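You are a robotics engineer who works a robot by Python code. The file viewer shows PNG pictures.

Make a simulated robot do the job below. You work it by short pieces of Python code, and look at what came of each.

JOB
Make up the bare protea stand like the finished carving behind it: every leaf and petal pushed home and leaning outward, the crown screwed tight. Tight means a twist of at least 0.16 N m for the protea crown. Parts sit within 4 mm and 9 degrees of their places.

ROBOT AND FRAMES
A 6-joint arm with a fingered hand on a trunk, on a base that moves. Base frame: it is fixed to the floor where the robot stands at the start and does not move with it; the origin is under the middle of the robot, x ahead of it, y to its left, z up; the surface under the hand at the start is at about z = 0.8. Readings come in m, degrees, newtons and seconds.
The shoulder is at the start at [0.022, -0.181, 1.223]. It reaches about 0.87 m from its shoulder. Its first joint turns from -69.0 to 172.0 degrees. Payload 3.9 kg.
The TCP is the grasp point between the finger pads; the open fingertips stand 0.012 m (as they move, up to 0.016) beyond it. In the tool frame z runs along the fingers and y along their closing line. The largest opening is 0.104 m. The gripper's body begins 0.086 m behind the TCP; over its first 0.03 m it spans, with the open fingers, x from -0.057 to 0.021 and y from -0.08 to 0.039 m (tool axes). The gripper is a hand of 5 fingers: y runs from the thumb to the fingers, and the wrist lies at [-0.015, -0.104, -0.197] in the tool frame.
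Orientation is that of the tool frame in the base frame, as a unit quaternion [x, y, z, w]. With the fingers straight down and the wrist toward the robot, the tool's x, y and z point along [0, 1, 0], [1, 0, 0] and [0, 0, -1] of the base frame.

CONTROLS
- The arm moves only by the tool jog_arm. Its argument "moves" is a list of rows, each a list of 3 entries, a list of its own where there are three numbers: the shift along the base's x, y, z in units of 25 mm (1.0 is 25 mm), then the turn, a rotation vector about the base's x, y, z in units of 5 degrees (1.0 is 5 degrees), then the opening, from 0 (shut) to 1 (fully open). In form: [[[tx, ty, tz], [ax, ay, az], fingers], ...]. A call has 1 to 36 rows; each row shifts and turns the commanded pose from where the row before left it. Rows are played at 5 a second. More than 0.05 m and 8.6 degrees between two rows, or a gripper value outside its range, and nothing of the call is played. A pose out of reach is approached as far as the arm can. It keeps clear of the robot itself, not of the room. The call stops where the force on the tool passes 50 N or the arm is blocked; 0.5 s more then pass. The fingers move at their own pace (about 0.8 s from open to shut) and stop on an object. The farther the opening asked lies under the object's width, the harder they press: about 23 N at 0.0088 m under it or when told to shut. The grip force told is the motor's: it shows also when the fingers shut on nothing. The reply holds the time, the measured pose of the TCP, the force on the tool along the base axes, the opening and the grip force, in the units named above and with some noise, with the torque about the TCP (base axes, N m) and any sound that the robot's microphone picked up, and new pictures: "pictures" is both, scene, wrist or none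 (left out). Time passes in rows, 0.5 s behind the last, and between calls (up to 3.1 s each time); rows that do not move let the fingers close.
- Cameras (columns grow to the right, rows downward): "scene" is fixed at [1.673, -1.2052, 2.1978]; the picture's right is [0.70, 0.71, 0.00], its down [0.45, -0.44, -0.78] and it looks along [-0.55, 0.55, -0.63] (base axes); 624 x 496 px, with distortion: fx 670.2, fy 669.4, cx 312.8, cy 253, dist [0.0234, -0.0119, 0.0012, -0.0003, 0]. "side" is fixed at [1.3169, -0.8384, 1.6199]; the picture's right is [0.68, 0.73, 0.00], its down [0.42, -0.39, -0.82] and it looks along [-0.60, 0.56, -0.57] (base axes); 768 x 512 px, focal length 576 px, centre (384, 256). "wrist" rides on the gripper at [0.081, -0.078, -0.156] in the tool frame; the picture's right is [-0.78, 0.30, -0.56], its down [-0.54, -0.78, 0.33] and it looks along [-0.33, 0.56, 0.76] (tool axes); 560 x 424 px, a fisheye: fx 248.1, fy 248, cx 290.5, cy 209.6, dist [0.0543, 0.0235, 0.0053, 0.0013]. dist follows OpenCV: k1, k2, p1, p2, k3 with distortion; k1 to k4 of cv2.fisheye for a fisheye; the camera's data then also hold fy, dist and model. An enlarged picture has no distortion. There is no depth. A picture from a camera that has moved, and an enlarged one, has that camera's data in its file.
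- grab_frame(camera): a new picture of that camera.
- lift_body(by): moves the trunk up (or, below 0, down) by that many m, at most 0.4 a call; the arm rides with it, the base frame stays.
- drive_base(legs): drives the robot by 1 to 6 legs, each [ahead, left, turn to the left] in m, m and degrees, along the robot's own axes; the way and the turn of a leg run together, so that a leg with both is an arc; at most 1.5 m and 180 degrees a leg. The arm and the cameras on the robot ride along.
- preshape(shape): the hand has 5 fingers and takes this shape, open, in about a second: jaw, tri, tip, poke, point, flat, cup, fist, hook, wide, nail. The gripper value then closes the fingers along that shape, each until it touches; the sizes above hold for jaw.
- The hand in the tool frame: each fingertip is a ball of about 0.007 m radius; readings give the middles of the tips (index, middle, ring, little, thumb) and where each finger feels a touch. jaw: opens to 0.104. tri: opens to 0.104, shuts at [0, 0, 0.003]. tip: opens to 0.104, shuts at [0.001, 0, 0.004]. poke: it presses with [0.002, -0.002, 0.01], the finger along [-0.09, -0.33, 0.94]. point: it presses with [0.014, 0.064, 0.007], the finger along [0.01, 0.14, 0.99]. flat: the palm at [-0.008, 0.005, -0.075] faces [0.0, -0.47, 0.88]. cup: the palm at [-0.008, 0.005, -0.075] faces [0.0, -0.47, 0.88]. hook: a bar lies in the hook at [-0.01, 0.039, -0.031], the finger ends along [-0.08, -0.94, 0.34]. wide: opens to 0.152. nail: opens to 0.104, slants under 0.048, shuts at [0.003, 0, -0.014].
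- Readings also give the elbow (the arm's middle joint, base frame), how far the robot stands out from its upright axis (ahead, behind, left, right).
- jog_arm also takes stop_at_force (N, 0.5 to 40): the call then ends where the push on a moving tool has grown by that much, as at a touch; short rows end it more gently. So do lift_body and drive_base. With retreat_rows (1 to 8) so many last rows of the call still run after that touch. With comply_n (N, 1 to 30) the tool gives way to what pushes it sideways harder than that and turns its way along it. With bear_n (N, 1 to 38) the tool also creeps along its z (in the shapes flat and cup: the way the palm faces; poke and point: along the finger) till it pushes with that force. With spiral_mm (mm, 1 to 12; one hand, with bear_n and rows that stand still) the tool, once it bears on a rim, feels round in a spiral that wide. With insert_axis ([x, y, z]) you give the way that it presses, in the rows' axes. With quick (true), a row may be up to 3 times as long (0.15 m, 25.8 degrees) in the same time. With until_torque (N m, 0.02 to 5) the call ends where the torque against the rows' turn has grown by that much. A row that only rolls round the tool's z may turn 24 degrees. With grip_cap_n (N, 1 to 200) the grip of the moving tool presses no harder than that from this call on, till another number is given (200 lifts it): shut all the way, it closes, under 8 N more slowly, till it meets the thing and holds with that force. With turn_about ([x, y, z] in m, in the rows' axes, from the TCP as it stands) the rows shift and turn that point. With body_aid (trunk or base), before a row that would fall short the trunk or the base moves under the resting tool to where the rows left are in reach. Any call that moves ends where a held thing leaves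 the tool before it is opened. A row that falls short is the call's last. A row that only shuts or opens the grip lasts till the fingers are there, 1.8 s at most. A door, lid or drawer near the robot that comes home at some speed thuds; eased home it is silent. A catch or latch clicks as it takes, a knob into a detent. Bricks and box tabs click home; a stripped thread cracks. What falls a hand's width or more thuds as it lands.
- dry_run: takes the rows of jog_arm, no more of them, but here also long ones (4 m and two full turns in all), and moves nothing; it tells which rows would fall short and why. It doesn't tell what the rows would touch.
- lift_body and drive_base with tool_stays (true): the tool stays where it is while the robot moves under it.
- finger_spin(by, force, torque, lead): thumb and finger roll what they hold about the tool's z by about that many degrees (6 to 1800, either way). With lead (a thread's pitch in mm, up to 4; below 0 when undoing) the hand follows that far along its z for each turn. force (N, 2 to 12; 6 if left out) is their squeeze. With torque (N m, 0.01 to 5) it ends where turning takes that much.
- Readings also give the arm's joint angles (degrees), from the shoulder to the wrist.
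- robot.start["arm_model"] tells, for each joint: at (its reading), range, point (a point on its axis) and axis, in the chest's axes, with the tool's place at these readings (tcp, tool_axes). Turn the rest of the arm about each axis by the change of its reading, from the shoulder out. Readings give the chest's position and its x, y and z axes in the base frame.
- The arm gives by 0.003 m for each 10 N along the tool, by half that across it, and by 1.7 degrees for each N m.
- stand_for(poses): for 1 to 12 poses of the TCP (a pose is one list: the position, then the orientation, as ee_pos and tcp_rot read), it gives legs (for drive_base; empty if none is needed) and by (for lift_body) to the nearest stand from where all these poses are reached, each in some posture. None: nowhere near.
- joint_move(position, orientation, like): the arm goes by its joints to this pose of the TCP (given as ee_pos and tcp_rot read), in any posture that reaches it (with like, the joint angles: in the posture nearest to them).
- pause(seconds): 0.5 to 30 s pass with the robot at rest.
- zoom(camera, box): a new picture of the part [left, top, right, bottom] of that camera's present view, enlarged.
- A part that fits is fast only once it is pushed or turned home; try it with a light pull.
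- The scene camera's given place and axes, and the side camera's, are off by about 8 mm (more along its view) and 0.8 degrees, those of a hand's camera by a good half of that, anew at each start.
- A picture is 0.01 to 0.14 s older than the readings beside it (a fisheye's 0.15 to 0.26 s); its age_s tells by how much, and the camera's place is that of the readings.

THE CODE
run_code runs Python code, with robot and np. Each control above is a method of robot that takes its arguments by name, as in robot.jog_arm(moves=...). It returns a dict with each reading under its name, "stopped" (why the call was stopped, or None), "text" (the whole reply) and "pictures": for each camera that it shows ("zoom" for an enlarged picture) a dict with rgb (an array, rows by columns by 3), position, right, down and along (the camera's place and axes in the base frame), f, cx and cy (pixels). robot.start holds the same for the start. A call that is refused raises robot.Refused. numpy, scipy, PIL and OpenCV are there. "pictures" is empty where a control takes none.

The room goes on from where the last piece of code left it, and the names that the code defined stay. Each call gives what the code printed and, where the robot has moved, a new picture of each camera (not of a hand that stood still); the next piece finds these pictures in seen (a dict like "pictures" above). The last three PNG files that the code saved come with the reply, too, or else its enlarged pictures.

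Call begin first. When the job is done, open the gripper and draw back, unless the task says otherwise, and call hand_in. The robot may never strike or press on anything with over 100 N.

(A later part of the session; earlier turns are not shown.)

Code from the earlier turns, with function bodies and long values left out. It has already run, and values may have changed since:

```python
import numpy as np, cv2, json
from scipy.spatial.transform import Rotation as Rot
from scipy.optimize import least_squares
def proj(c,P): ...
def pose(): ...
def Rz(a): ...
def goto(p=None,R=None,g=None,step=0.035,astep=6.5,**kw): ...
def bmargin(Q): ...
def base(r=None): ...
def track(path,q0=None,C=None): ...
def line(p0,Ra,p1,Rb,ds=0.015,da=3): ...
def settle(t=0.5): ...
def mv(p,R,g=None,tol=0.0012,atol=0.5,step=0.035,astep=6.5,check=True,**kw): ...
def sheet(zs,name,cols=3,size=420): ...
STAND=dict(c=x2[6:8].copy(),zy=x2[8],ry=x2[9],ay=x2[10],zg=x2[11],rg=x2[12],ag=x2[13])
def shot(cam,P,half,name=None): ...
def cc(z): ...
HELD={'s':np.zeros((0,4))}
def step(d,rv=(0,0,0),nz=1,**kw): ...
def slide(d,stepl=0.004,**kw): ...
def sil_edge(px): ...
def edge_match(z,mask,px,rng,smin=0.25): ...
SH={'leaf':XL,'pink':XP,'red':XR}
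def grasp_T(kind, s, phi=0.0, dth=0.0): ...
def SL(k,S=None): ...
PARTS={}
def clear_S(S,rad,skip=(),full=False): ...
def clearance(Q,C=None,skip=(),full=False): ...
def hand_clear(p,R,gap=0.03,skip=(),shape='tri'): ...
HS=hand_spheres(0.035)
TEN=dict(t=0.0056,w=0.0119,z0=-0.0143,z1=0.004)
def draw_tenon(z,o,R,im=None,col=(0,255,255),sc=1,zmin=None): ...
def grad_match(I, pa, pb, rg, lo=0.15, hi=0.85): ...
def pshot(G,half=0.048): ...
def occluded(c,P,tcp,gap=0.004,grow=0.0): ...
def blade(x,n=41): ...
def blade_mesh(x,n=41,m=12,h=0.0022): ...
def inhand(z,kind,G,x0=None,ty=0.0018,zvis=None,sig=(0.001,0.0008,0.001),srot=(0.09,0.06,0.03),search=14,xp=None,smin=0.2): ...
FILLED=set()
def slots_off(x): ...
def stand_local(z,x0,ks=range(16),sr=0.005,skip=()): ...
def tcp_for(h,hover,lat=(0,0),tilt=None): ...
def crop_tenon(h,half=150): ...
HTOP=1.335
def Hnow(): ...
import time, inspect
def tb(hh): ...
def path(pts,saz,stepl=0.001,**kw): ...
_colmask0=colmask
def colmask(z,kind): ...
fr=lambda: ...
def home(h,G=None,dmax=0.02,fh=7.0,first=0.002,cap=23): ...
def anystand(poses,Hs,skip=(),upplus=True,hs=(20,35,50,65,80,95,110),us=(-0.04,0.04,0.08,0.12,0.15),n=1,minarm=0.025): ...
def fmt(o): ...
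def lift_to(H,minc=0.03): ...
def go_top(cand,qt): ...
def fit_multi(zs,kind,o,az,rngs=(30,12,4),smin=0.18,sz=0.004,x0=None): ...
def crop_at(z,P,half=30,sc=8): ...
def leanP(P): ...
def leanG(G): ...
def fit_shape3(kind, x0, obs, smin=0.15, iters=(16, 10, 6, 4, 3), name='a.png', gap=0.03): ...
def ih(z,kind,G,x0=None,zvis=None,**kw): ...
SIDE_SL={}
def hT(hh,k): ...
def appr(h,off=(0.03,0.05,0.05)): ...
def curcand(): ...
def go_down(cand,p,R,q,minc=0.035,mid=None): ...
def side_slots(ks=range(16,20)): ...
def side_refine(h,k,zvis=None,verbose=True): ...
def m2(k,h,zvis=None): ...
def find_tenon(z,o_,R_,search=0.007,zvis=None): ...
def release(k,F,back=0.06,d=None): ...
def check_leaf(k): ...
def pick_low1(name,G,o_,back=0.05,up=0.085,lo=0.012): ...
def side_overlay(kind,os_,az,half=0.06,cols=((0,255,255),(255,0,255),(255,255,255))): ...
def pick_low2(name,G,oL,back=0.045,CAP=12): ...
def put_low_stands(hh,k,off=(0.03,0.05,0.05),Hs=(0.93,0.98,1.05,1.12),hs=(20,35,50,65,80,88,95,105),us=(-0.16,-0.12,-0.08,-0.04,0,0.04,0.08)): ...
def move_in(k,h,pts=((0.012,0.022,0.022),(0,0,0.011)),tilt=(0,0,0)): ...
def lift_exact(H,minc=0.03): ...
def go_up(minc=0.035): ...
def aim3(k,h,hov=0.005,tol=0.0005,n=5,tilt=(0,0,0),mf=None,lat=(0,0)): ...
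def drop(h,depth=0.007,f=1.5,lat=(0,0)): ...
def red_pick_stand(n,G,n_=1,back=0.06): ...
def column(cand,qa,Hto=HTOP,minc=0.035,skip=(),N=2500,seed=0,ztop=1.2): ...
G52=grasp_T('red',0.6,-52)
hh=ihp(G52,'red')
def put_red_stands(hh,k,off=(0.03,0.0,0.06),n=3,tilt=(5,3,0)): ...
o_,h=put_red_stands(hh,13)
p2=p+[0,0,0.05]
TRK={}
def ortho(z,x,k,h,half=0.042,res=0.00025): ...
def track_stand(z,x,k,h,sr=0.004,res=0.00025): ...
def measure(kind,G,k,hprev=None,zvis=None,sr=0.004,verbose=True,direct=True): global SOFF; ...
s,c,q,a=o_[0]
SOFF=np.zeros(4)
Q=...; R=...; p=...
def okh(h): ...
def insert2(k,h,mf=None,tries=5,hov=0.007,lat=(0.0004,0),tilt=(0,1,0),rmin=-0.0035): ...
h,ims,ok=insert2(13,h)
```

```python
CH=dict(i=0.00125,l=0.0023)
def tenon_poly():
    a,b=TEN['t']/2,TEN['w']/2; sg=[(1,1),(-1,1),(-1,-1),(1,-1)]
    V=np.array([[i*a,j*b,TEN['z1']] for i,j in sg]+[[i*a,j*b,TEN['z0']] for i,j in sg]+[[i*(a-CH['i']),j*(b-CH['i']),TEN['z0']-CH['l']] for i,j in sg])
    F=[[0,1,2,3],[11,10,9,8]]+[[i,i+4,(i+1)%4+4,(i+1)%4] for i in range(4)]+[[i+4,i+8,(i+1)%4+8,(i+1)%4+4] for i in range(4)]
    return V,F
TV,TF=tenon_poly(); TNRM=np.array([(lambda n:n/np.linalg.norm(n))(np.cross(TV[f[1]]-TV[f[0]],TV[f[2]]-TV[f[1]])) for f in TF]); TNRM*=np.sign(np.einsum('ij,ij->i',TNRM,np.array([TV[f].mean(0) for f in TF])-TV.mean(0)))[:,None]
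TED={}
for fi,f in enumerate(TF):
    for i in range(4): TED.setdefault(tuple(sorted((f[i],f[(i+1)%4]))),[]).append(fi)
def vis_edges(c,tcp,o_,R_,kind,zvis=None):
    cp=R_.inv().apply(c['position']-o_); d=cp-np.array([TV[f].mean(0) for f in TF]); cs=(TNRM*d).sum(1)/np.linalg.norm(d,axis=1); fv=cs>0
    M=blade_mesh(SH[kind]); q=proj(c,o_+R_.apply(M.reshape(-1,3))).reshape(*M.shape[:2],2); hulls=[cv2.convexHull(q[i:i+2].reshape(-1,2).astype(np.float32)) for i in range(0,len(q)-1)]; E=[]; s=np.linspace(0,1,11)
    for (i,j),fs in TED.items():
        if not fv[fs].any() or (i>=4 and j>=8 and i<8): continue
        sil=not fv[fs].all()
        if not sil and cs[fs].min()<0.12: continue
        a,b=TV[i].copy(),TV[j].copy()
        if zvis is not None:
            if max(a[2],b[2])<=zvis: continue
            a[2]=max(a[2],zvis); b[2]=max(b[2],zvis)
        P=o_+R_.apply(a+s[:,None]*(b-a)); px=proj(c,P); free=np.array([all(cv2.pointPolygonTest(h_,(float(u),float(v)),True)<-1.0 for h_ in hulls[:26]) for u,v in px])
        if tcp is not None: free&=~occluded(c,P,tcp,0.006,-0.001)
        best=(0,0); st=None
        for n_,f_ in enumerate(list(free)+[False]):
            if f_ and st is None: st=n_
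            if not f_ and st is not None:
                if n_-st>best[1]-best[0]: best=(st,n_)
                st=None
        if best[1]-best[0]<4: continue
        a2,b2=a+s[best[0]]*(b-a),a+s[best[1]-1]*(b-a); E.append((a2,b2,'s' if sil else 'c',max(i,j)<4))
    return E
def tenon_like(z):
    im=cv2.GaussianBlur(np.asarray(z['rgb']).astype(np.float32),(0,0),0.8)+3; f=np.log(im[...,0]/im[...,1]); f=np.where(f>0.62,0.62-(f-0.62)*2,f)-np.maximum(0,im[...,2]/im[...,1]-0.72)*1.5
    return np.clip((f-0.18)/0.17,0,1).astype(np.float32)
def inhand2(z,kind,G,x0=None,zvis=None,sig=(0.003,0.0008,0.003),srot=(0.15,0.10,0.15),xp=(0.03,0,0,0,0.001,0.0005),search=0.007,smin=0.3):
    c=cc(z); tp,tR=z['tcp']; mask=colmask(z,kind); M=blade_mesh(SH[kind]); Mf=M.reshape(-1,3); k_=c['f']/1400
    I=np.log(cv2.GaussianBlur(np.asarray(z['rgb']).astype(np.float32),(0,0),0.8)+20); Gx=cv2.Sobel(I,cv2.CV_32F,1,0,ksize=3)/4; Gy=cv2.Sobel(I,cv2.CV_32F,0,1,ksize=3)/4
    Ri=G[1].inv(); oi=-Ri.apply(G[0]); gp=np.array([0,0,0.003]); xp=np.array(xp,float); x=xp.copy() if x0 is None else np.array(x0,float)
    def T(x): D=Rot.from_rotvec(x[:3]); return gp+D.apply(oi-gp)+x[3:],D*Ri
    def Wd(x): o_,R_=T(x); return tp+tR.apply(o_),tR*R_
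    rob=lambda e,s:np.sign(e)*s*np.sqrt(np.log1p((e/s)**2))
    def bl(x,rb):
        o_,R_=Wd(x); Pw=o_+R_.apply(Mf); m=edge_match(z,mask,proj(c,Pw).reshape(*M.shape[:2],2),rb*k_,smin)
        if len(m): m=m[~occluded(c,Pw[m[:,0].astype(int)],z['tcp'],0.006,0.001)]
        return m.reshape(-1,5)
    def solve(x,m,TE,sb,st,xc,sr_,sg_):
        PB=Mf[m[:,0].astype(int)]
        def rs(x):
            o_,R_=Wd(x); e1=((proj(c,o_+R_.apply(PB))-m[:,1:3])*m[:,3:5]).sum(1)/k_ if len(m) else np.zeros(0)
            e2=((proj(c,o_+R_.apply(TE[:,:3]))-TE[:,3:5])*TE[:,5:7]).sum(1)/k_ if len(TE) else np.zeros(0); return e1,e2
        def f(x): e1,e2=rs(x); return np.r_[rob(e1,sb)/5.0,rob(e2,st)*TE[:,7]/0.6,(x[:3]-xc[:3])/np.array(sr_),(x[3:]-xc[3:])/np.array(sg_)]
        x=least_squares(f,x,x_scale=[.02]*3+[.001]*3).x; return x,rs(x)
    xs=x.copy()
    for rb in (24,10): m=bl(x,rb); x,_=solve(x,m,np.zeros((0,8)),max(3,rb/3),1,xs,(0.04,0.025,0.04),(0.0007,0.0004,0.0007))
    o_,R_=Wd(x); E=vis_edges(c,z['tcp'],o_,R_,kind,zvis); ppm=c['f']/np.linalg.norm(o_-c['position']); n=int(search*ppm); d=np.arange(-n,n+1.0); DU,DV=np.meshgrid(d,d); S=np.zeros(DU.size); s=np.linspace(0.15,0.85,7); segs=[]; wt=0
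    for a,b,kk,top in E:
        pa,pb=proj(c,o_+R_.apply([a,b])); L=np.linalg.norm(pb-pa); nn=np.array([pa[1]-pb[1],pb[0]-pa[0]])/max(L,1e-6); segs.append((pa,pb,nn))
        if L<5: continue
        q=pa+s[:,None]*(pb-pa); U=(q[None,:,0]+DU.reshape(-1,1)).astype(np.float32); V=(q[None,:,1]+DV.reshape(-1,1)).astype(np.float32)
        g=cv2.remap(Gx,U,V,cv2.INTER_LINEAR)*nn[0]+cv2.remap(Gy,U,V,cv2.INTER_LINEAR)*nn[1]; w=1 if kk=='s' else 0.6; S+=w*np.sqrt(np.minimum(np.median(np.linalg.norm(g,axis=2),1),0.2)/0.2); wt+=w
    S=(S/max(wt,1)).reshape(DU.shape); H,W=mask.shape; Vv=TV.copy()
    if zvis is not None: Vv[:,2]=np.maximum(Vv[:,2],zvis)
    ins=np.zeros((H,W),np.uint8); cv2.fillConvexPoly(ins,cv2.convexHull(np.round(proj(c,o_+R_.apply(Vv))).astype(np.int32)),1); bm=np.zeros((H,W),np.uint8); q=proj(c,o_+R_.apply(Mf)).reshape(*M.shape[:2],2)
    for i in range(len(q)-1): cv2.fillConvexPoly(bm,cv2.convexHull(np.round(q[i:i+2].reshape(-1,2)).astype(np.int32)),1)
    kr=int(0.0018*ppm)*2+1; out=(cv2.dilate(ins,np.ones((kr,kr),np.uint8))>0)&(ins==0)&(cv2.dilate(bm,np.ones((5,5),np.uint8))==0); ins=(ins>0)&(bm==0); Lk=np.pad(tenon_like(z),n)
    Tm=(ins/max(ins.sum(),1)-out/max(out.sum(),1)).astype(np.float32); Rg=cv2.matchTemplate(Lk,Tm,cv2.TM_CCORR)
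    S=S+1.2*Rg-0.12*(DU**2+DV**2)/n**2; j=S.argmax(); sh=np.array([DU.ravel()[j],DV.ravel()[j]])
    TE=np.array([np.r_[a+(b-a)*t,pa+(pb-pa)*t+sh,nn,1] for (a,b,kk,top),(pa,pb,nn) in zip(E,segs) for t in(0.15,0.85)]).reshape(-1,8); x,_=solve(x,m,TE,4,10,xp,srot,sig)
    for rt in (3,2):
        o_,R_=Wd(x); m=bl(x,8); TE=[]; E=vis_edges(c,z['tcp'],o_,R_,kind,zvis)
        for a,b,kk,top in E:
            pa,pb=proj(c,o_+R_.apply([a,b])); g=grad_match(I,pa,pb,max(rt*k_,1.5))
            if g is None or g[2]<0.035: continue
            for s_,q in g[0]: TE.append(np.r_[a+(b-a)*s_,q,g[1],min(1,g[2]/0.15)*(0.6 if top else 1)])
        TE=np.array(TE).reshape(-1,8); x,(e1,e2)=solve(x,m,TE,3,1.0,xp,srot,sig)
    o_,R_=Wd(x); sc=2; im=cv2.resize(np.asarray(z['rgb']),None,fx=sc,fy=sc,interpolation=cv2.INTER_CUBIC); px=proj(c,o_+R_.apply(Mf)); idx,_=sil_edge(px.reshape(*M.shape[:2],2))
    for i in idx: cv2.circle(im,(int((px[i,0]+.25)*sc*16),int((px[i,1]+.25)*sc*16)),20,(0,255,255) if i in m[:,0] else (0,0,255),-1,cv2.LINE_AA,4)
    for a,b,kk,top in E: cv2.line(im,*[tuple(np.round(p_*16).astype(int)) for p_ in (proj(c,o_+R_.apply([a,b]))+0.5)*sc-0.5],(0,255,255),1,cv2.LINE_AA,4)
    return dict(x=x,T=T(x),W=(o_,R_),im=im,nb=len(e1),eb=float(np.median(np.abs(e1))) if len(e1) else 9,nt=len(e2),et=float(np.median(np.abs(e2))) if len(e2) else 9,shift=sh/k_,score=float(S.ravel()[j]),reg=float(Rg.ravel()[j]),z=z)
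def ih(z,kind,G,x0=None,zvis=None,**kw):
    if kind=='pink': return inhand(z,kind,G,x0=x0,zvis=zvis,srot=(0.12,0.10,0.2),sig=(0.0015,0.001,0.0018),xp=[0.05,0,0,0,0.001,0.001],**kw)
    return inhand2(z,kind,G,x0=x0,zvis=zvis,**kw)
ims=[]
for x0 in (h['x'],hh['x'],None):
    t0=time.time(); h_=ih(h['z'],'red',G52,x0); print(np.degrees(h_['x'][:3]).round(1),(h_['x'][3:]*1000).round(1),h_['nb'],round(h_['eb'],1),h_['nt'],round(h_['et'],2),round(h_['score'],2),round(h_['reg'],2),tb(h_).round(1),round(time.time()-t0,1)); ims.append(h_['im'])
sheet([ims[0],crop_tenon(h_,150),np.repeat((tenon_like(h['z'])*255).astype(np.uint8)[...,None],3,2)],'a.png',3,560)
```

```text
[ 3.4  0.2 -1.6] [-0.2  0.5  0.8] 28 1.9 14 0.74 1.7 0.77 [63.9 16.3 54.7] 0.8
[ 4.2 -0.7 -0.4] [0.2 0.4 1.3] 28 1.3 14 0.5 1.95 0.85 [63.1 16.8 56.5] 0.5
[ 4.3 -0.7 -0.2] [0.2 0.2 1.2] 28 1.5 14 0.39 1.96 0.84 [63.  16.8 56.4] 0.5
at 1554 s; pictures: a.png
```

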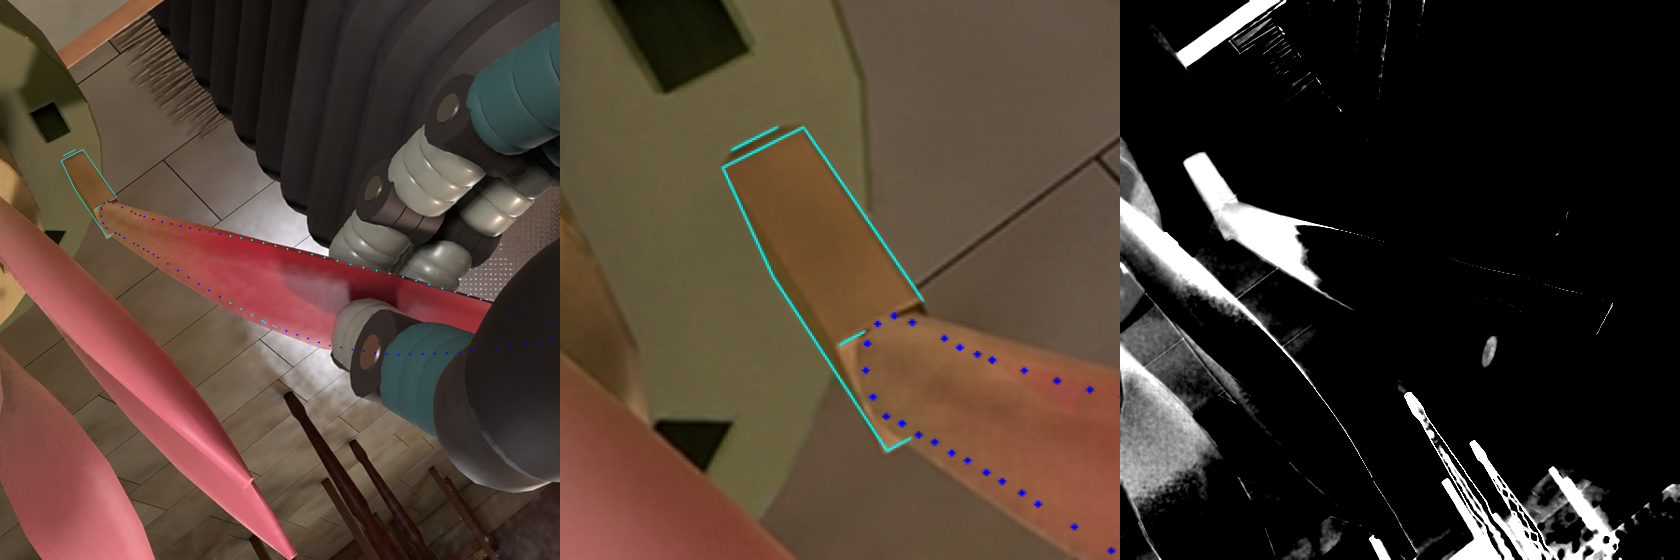

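```python
def ih(z,kind,G,x0=None,zvis=None,**kw):
    if kind=='pink': return inhand(z,kind,G,x0=x0,zvis=zvis,srot=(0.12,0.10,0.2),sig=(0.0015,0.001,0.0018),xp=[0.05,0,0,0,0.001,0.001],**kw)
    h=inhand2(z,kind,G,x0=x0,zvis=zvis,**kw)
    if np.linalg.norm(h['shift'])>4: h=inhand2(z,kind,G,x0=h['x'],zvis=zvis,search=0.004,**kw)
    return h
def okh(h): return h['nt']>=6 and h['et']<1.1 and h['nb']>(25 if HELD['kind']=='pink' else 11) and h['eb']<(2.6 if HELD['kind']=='pink' else 3.8) and h['ns'] and h.get('reg',1)>0.3
h=m2(13,h_)
h,ims,ok=insert2(13,h); print(ok); sheet(ims[-8:],'a.png',4,360)
```

```text
err [ 0.4 -4.3 16.4] rot [-0.2  3.8 -4.2] | hand [ 4.3 -0.2 -0.7] [-0.3  0.6  1.3] 28 1.9 14 0.37 | stand [ 3.   0.4 -0.1 -0. ] [13, 14] trk [0.09 0.21] 0.97
   two views [ 0.37 -2.49 17.61] depth -2.1 residual 0.9 score 2.19
err [ 1.3 -2.8  6.6] rot [-0.6  0.7  0.1] | hand [ 4.4 -0.8 -0.1] [0.4 0.3 1.1] 24 2.2 14 0.76 | stand [ 3.5  1.2 -0.3 -0.1] [13, 14] trk [-0.14 -0.34] 0.57
   two views [0.98 0.57 9.19] depth -4.3 residual 0.73 score 2.2
err [ 0.4 -3.3  4.5] rot [-0.3  1.  -0.1] | hand [ 4.6 -0.5 -0.3] [0.  0.5 1.4] 24 2.3 14 0.52 | stand [ 4.   1.8 -0.3 -0.1] ['t'] TRACKED 0.59
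   two views [ 0.16 -0.28  6.9 ] depth -3.9 residual 0.65 score 2.19
  drop False 14.2 [-0.2 -0.4 -0.1]
err [  0.6  -2.7 -11.2] rot [0.6 0.6 1.9] | hand [ 2.6 -1.  -1.3] [0.7 0.9 2.5] 26 2.1 8 0.47 | stand [ 3.7  0.3 -0.3 -0.1] ['t'] TRACKED 0.61
   two views [ 0.25  1.68 -7.34] depth -5.9 residual 0.06 score 1.54
True
at 1562 s; pictures: scene, wrist, side, a.png
```

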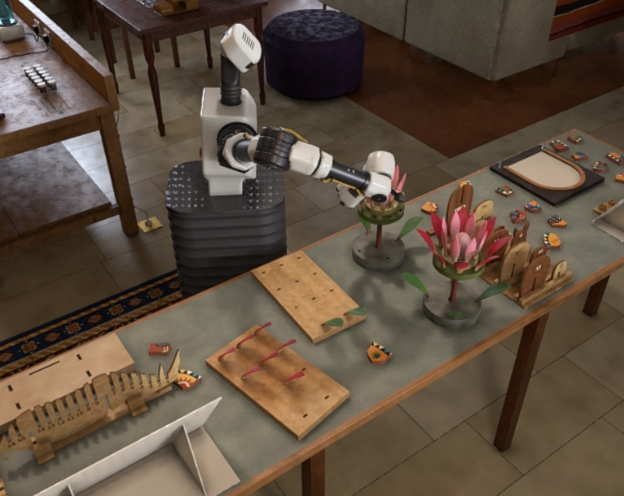

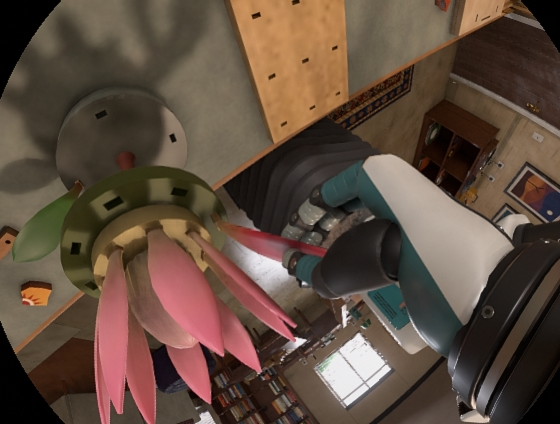

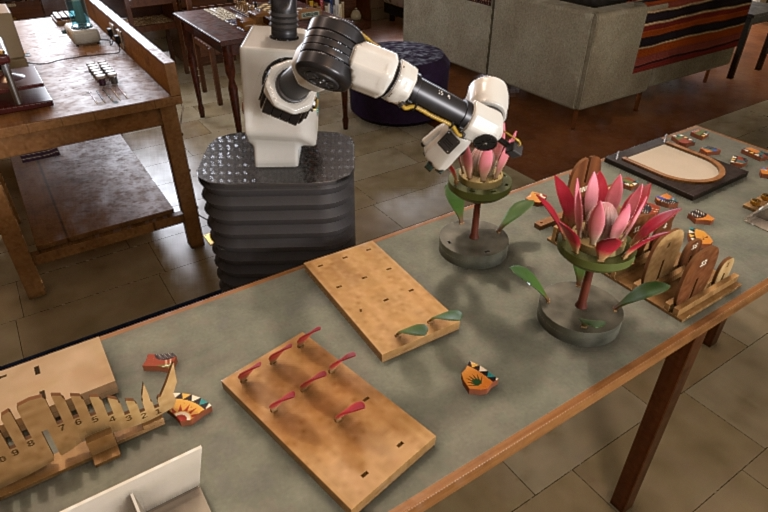

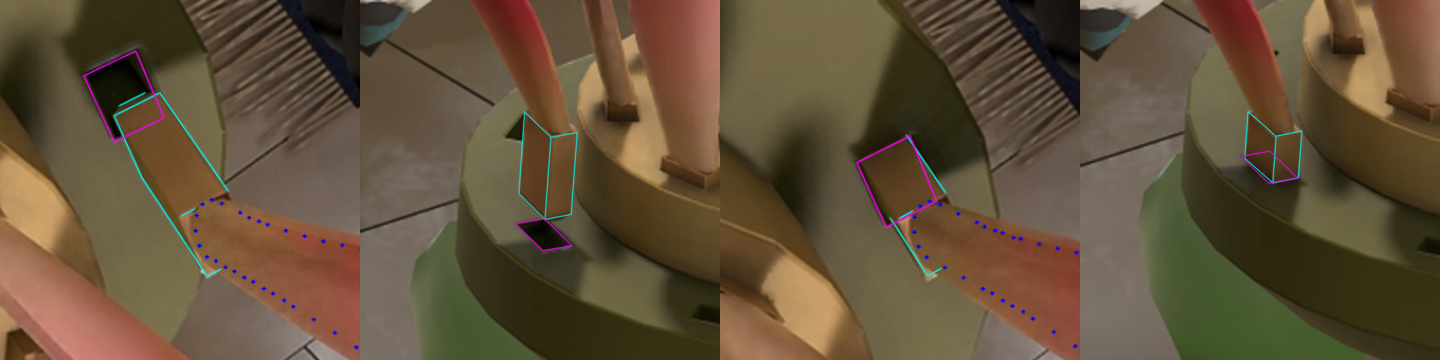

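```python
def proud(k):
    # height of the tenon's top over its nominal seat, from the side camera
    saz=SL(k)[1]; z=shot('side',SIDE_SL[k]+[0,0,0.004],0.025); return draw_tenon(z,SIDE_SL[k],Rz(saz),zmin=0)
def finish(k,h,fh=6,cap=20,d=None):
    kind=HELD['kind']; F=home(h,fh=fh,cap=cap); ims=[shot('wrist',h['slot'][0]+[0,0,0.004],0.018)]
    if F[2]<4.5: sheet(ims,'a.png',1,500); raise RuntimeError('no floor felt')
    release(k,F,d=d); so,saz=slots_off(SOFF)[k]; ims.append(shot('wrist',so+[0,0,0.004],0.018))
    z=shot('wrist',so+Rz(saz).apply(blade(SH[kind],3)[0][1])*0.8,0.065); f=fit_multi([z],kind,so,saz,rngs=(16,8,4),sz=0.001); print('  seat',(f['x']*[1e3,1e3,1e3,1,1,1]).round(1),f['n'],round(f['mad'],2)); ims.append(f['ims'][0])
    if k in SIDE_SL: ims.append(proud(k))
    return ims
sheet(finish(13,h),'a.png',4,400)
```

```text
home 3.1:[-0.5, 0.0, -0.1] 4.7:[-0.2, -0.1, -0.2] 7.5:[-0.5, 0.1, 0.6] 8.7:[0.8, 0.2, 1.2] 9.8:[1.2, 0.8, 3.0] 10.2:[1.8, 0.2, 4.5] 10.6:[3.7, 0.4, 8.0]
  retreat [ 0.5 -0.1  1.3] [(0.0152, 'P1'), (0.0232, 'P2'), (0.0441, 'P0')]
  seat [ 6.2 -2.2 -0.4  3.6  2.1  2.5] [39] 0.48
at 1580 s; pictures: scene, wrist, side, a.png
```

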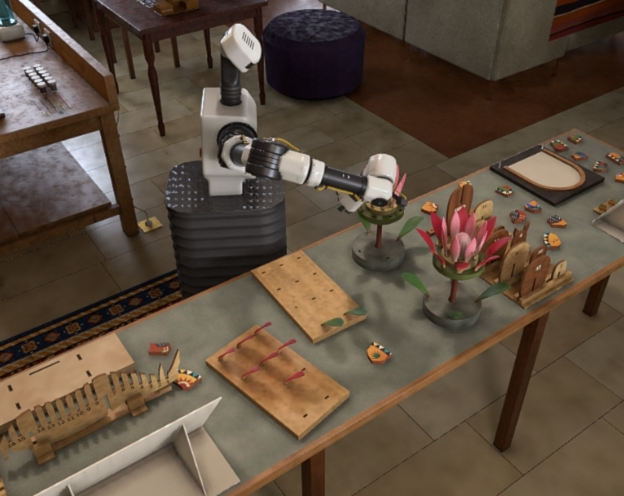

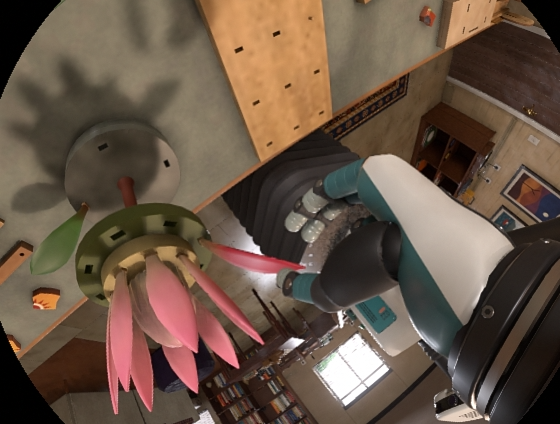

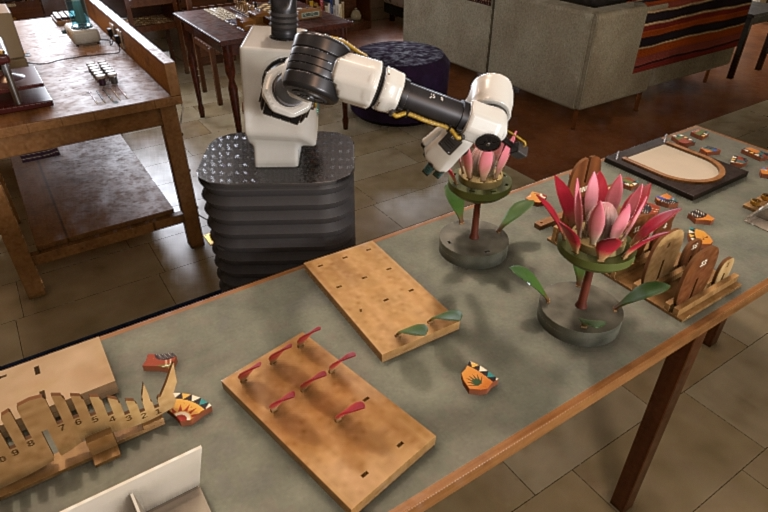

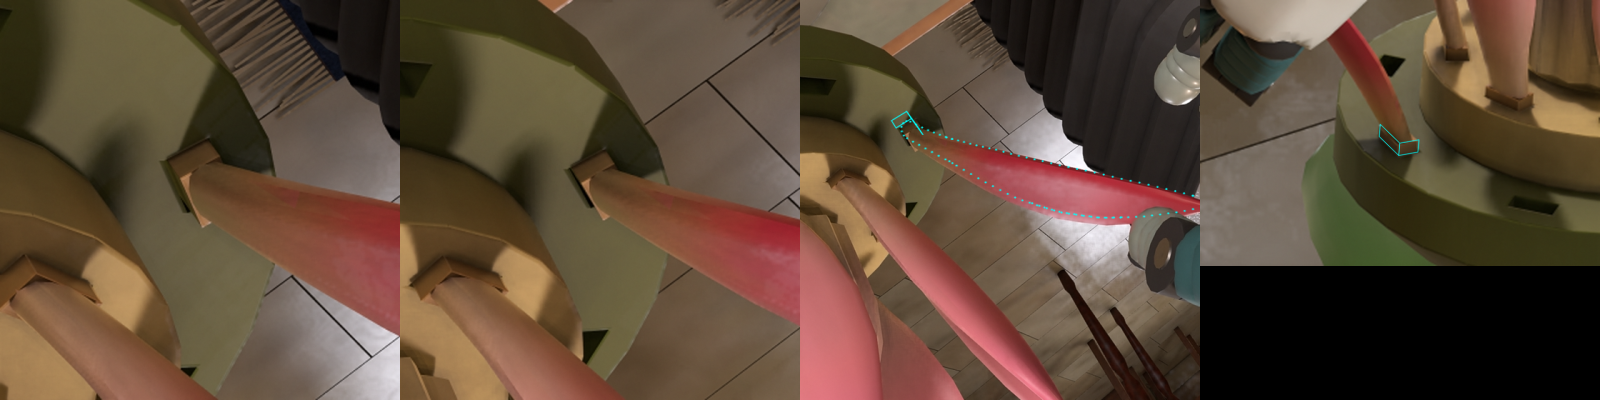

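```python
import inspect
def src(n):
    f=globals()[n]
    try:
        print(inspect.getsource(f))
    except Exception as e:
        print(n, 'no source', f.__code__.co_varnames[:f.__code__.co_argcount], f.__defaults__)
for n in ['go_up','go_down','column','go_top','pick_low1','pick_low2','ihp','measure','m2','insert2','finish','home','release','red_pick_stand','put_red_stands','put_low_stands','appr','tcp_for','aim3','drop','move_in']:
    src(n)
```

```text
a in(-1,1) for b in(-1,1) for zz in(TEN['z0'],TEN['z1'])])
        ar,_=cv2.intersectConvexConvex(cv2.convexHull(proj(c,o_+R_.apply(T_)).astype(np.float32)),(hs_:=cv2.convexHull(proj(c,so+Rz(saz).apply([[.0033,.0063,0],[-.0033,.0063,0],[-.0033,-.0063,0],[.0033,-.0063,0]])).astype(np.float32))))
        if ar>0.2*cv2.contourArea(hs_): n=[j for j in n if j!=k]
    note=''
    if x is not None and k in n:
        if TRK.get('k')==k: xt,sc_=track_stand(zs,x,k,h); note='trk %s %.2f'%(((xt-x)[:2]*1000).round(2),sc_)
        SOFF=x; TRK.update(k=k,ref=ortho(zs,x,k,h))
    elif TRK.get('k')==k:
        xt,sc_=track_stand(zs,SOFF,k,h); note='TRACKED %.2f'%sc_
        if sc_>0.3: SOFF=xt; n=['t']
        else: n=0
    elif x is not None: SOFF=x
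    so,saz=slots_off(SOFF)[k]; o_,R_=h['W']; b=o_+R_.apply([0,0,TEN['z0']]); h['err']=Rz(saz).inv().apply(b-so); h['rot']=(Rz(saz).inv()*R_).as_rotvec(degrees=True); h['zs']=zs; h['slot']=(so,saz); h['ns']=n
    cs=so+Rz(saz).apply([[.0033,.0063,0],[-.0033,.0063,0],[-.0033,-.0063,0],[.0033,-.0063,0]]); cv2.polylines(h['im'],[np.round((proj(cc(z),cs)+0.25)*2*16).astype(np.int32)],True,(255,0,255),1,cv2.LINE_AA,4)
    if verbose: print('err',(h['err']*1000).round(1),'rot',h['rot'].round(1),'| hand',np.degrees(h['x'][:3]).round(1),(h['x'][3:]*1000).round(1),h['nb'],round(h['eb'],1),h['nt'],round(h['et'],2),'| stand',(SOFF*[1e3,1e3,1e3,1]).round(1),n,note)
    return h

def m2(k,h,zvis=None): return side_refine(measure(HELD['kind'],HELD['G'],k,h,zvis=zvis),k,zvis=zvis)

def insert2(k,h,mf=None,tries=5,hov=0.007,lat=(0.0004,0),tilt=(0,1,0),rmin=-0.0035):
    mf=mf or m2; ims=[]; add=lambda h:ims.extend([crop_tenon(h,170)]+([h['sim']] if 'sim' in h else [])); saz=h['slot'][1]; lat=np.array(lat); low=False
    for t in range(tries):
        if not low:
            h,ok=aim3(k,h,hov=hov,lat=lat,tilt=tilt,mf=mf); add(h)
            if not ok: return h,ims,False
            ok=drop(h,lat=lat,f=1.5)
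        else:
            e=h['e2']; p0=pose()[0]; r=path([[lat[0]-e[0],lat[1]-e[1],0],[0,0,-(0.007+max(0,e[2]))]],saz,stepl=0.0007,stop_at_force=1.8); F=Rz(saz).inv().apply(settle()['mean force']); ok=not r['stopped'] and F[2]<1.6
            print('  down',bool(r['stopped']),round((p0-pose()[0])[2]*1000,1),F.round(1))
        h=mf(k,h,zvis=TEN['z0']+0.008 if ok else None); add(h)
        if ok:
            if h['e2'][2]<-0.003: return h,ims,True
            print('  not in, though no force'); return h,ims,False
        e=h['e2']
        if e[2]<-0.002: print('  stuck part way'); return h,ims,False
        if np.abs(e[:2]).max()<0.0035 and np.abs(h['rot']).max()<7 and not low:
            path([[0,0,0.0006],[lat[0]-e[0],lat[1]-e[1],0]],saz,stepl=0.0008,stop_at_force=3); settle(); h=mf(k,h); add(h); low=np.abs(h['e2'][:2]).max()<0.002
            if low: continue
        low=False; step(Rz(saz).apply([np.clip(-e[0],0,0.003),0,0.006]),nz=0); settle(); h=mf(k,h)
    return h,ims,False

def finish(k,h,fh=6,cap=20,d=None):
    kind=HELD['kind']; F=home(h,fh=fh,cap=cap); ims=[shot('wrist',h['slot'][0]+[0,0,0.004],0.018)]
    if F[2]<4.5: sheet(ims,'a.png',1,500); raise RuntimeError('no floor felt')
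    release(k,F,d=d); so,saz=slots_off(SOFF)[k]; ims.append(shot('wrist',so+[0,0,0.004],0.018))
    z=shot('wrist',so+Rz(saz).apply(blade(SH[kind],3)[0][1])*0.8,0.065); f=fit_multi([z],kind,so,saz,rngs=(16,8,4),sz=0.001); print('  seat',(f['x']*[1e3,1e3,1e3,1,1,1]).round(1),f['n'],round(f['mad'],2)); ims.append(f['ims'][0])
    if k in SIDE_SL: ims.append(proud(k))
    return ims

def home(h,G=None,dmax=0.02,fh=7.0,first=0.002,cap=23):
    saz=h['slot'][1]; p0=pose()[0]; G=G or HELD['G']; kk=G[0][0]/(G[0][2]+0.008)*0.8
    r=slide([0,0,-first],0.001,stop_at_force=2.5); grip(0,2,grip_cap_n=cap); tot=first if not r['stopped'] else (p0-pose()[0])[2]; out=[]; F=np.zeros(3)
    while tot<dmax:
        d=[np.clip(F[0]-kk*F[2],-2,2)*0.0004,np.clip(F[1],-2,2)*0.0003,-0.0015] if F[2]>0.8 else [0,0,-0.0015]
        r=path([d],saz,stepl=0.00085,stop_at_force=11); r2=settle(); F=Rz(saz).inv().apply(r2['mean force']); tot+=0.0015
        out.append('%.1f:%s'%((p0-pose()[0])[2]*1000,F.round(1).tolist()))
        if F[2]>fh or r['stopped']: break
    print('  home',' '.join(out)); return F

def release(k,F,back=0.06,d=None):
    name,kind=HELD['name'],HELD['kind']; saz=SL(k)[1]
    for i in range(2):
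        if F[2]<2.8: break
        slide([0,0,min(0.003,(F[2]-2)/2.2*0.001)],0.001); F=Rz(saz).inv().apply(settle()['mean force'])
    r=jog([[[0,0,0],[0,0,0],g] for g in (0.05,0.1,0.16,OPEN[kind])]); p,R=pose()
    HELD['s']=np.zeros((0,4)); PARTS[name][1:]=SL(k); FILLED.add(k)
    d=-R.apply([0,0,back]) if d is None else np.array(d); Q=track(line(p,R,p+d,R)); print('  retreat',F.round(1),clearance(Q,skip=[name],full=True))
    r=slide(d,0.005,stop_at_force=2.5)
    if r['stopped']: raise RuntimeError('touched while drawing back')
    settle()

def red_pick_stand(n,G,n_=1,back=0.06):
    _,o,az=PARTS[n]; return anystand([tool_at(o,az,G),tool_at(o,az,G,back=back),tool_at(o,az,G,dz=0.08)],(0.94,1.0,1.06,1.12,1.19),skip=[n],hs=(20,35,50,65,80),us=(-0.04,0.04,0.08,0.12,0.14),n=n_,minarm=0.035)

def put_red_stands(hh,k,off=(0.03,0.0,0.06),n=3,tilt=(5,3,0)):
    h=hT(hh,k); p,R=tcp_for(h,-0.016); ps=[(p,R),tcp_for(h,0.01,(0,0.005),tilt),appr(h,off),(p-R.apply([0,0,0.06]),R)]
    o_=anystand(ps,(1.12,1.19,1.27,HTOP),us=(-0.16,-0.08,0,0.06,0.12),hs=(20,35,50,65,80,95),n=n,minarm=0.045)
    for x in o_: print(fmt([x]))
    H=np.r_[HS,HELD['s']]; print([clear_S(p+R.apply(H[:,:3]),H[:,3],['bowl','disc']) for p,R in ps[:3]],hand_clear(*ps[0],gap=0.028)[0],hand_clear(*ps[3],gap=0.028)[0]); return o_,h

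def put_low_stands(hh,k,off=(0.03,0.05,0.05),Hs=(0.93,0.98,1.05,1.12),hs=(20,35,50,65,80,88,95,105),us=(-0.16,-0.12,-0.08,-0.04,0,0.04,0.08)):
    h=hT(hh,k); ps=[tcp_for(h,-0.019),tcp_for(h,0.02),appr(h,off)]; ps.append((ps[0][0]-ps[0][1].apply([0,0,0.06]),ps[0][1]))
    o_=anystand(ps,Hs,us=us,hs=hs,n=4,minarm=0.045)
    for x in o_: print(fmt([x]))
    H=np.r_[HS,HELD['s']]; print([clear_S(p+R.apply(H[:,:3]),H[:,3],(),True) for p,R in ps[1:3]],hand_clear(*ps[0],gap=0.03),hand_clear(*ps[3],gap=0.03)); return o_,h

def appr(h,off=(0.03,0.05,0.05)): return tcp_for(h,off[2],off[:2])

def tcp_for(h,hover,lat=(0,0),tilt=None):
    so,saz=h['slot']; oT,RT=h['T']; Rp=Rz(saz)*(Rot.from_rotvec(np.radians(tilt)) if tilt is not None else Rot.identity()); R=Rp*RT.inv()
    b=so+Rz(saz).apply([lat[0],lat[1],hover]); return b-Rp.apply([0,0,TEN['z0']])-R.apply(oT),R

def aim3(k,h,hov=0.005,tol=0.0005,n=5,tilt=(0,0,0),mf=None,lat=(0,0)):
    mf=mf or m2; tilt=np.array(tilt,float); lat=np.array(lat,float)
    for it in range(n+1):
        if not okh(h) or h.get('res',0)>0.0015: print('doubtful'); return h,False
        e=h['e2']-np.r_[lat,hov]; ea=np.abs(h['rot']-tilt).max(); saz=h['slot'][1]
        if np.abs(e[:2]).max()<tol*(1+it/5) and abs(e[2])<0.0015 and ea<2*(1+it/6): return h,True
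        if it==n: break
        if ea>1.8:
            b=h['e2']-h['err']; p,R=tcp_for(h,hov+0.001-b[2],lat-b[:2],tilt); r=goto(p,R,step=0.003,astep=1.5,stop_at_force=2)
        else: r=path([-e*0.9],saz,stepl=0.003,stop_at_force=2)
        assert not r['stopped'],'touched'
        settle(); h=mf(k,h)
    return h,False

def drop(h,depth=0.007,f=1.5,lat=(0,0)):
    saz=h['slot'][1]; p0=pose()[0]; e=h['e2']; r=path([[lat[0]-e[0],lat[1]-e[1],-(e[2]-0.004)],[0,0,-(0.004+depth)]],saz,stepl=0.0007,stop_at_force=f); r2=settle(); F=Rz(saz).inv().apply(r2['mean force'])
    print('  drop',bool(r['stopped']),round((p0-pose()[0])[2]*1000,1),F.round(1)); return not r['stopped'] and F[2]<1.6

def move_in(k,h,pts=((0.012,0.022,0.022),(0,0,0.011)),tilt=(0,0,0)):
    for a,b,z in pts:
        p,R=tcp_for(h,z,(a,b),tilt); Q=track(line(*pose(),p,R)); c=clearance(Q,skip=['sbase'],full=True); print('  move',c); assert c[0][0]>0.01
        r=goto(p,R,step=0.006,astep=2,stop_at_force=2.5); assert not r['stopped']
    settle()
at 1580 s; pictures: none, as the robot has not moved
```

```python
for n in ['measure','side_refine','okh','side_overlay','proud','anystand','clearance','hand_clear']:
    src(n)
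print(pose(), base(), Hnow(), FILLED)
print({k:(v[0],np.round(v[1],4),round(v[2],1)) for k,v in PARTS.items() if k[0] in 'RL'})
```

```text
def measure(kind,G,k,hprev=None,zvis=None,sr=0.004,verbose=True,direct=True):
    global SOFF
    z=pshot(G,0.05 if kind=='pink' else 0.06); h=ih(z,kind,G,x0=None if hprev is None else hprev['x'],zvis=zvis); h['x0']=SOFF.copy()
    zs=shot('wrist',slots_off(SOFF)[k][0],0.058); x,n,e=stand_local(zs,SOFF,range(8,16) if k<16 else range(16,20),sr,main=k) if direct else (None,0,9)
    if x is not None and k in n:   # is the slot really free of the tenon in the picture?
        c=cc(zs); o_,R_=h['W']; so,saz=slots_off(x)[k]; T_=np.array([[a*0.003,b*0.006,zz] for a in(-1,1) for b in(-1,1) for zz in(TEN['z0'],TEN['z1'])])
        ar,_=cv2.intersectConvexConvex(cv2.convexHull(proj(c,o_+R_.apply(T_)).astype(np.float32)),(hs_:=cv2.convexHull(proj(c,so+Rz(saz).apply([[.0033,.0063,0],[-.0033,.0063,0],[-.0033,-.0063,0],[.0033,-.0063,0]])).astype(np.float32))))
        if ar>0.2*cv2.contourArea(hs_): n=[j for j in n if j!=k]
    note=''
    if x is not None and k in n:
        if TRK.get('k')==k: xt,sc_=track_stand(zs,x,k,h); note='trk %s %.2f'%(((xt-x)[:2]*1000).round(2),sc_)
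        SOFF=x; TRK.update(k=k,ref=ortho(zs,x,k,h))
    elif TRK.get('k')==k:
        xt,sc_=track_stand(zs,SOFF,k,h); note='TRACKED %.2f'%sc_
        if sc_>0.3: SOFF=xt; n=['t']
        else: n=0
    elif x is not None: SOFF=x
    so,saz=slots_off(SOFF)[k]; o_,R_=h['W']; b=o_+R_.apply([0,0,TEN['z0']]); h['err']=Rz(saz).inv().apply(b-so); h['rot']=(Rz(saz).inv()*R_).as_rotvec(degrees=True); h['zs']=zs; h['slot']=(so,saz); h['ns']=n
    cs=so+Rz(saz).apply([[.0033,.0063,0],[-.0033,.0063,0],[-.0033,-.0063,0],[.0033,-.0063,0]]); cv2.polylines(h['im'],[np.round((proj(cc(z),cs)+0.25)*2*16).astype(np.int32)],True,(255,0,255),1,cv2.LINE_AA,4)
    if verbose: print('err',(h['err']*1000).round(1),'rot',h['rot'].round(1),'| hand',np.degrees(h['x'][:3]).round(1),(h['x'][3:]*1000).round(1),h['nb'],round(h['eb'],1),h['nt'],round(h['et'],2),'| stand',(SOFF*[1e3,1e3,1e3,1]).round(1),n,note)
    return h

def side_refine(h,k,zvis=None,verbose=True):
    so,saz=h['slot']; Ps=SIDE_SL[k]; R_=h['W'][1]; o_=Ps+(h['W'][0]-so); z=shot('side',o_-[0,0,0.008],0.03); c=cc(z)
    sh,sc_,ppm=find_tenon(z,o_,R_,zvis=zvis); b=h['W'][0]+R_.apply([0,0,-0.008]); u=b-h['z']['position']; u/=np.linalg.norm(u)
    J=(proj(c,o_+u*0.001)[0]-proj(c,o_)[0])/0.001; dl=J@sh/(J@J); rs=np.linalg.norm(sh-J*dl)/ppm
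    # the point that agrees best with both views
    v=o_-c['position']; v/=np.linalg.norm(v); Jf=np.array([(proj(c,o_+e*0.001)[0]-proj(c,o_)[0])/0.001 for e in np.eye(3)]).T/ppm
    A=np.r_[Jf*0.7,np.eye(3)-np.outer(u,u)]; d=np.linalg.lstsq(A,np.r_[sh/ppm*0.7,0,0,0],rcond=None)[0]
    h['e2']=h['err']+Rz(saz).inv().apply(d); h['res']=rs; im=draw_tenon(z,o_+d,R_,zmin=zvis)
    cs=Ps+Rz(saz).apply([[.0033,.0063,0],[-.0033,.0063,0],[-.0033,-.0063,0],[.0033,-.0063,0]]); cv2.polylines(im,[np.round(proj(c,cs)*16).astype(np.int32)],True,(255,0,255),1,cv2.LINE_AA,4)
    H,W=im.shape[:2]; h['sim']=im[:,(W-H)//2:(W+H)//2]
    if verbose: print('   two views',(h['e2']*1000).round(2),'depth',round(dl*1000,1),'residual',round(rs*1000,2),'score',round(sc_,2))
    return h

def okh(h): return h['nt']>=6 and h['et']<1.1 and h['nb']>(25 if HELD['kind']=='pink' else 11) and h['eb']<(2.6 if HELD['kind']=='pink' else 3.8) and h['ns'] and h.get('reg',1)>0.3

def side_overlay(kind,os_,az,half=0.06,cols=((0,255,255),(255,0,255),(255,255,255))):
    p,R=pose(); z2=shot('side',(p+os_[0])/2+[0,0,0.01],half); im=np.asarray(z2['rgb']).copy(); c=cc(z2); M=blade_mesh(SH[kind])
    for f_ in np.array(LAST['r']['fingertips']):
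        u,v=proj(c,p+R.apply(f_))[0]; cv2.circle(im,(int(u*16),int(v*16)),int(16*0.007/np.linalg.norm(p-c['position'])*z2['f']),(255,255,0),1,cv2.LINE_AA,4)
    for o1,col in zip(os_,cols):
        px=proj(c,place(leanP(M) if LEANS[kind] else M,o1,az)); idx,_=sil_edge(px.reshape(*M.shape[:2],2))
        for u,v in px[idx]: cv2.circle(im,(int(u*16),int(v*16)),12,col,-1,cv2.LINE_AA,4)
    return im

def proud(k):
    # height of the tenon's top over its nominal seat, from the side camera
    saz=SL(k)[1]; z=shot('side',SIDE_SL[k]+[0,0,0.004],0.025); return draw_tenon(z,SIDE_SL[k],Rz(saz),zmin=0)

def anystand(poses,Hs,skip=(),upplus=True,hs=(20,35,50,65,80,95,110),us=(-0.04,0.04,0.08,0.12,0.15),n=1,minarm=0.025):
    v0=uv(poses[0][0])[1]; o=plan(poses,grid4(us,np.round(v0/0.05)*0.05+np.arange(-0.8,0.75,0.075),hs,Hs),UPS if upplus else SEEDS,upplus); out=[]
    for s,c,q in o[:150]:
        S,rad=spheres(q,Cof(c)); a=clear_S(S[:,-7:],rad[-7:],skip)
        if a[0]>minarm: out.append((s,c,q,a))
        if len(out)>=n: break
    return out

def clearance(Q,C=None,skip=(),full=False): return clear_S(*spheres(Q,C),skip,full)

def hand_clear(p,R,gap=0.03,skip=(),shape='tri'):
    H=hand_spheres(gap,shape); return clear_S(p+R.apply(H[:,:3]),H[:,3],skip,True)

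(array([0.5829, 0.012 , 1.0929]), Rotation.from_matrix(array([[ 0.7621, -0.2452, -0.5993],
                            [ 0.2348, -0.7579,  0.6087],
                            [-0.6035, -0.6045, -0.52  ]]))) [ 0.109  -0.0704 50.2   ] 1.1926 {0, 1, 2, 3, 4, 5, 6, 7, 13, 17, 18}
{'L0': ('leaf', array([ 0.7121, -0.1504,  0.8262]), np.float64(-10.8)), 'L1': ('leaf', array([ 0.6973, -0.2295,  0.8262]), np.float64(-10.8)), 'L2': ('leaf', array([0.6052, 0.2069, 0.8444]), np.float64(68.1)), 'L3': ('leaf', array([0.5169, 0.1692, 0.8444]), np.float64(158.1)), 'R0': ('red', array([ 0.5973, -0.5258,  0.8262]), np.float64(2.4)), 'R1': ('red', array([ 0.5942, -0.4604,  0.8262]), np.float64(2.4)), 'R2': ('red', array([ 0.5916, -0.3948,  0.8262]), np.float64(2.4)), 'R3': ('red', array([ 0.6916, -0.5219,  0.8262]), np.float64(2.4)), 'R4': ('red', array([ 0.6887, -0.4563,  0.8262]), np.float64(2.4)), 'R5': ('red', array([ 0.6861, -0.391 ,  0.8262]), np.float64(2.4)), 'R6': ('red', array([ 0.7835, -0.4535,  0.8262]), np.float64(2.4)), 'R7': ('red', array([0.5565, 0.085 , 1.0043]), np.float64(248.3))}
at 1580 s; pictures: none, as the robot has not moved
```

```python
PARTS0={k:list(v) for k,v in PARTS.items()}
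p,R=pose()
for d in ([0,0,0.04],-R.apply([0,0,0.03])+[0,0,0.02],-R.apply([0,0,0.04])):
    d=np.array(d); Q=track(line(p,R,p+d,R)); print(d.round(3),clearance(Q,full=True),clearance(Q[-1],full=True), bmargin(Q).min().round(1))
G52=grasp_T('red',.6,-52); GR=grasp_T('red',.58,-10)
o6=red_pick_stand('R6',G52,3)
for x in o6: print(fmt([x]))
z=shot('side',np.array([0.62,-0.1,0.9]),0.45); sheet([np.asarray(z['rgb'])],'a.png',1,900)
```

```text
[0.   0.   0.04] [(0.0327, 'R7'), (0.0343, 'P1'), (0.0595, 'P0')] [(0.038, 'P1'), (0.0419, 'R7'), (0.0671, 'P0')] 16.6
[ 0.018 -0.018  0.036] [(0.0408, 'R7'), (0.0417, 'P1'), (0.0624, 'P0')] [(0.0579, 'P1'), (0.0632, 'R7'), (0.0758, 'P0')] 13.4
[ 0.024 -0.024  0.021] [(0.0429, 'R7'), (0.0445, 'P1'), (0.0629, 'P0')] [(0.0641, 'P1'), (0.0676, 'R7'), (0.0774, 'P0')] 13.8
0.84 [0.12, -0.05, 35.0, 0.94] [14, 116, 60, -103, 88, 152] 0.112 R2
0.71 [0.08, -0.2, 50.0, 0.94] [11, 115, 48, -103, 92, 154] 0.102 R2
0.70 [0.08, -0.05, 35.0, 1.0] [-21, 123, 42, -81, 72, 149] 0.146 R5
at 1580 s; pictures: a.png
```

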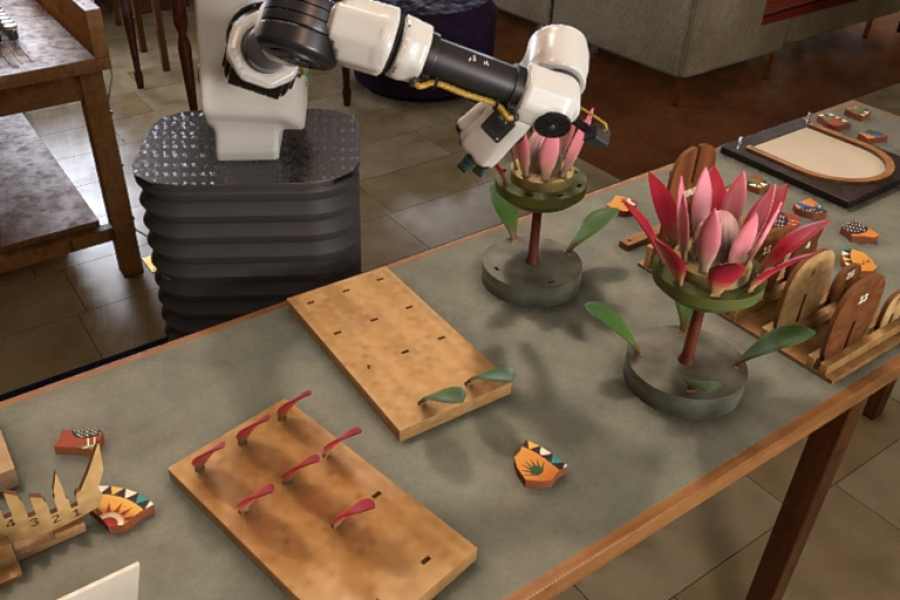

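```python
p,R=pose(); r=slide(-R.apply([0,0,0.02])+[0,0,0.03],0.006,stop_at_force=3); assert not r['stopped']; settle()
fm=pick_low1('R6',G52,o6[0])
sheet([fm['ims'][0],fm['ims'][1],side_overlay('red',[fm['o'],PARTS['R6'][1]+np.array([-1.7,-0.2,-1.7])*1e-3],PARTS['R6'][2])],'a.png',3,520)
```

```text
down (0.059877223828133264, 'R6')
[-3.2  5.  -0.1  0.2  0.1  2.4] [76] 0.55
[(0.0257, 'R6'), (0.0569, 'R5'), (0.0593, 't2')] 17.1 0.061
[-3.8  5.8  0.6  0.1  0.1  2.7] [76, 89] 0.42
at 1607 s; pictures: scene, wrist, side, a.png
```

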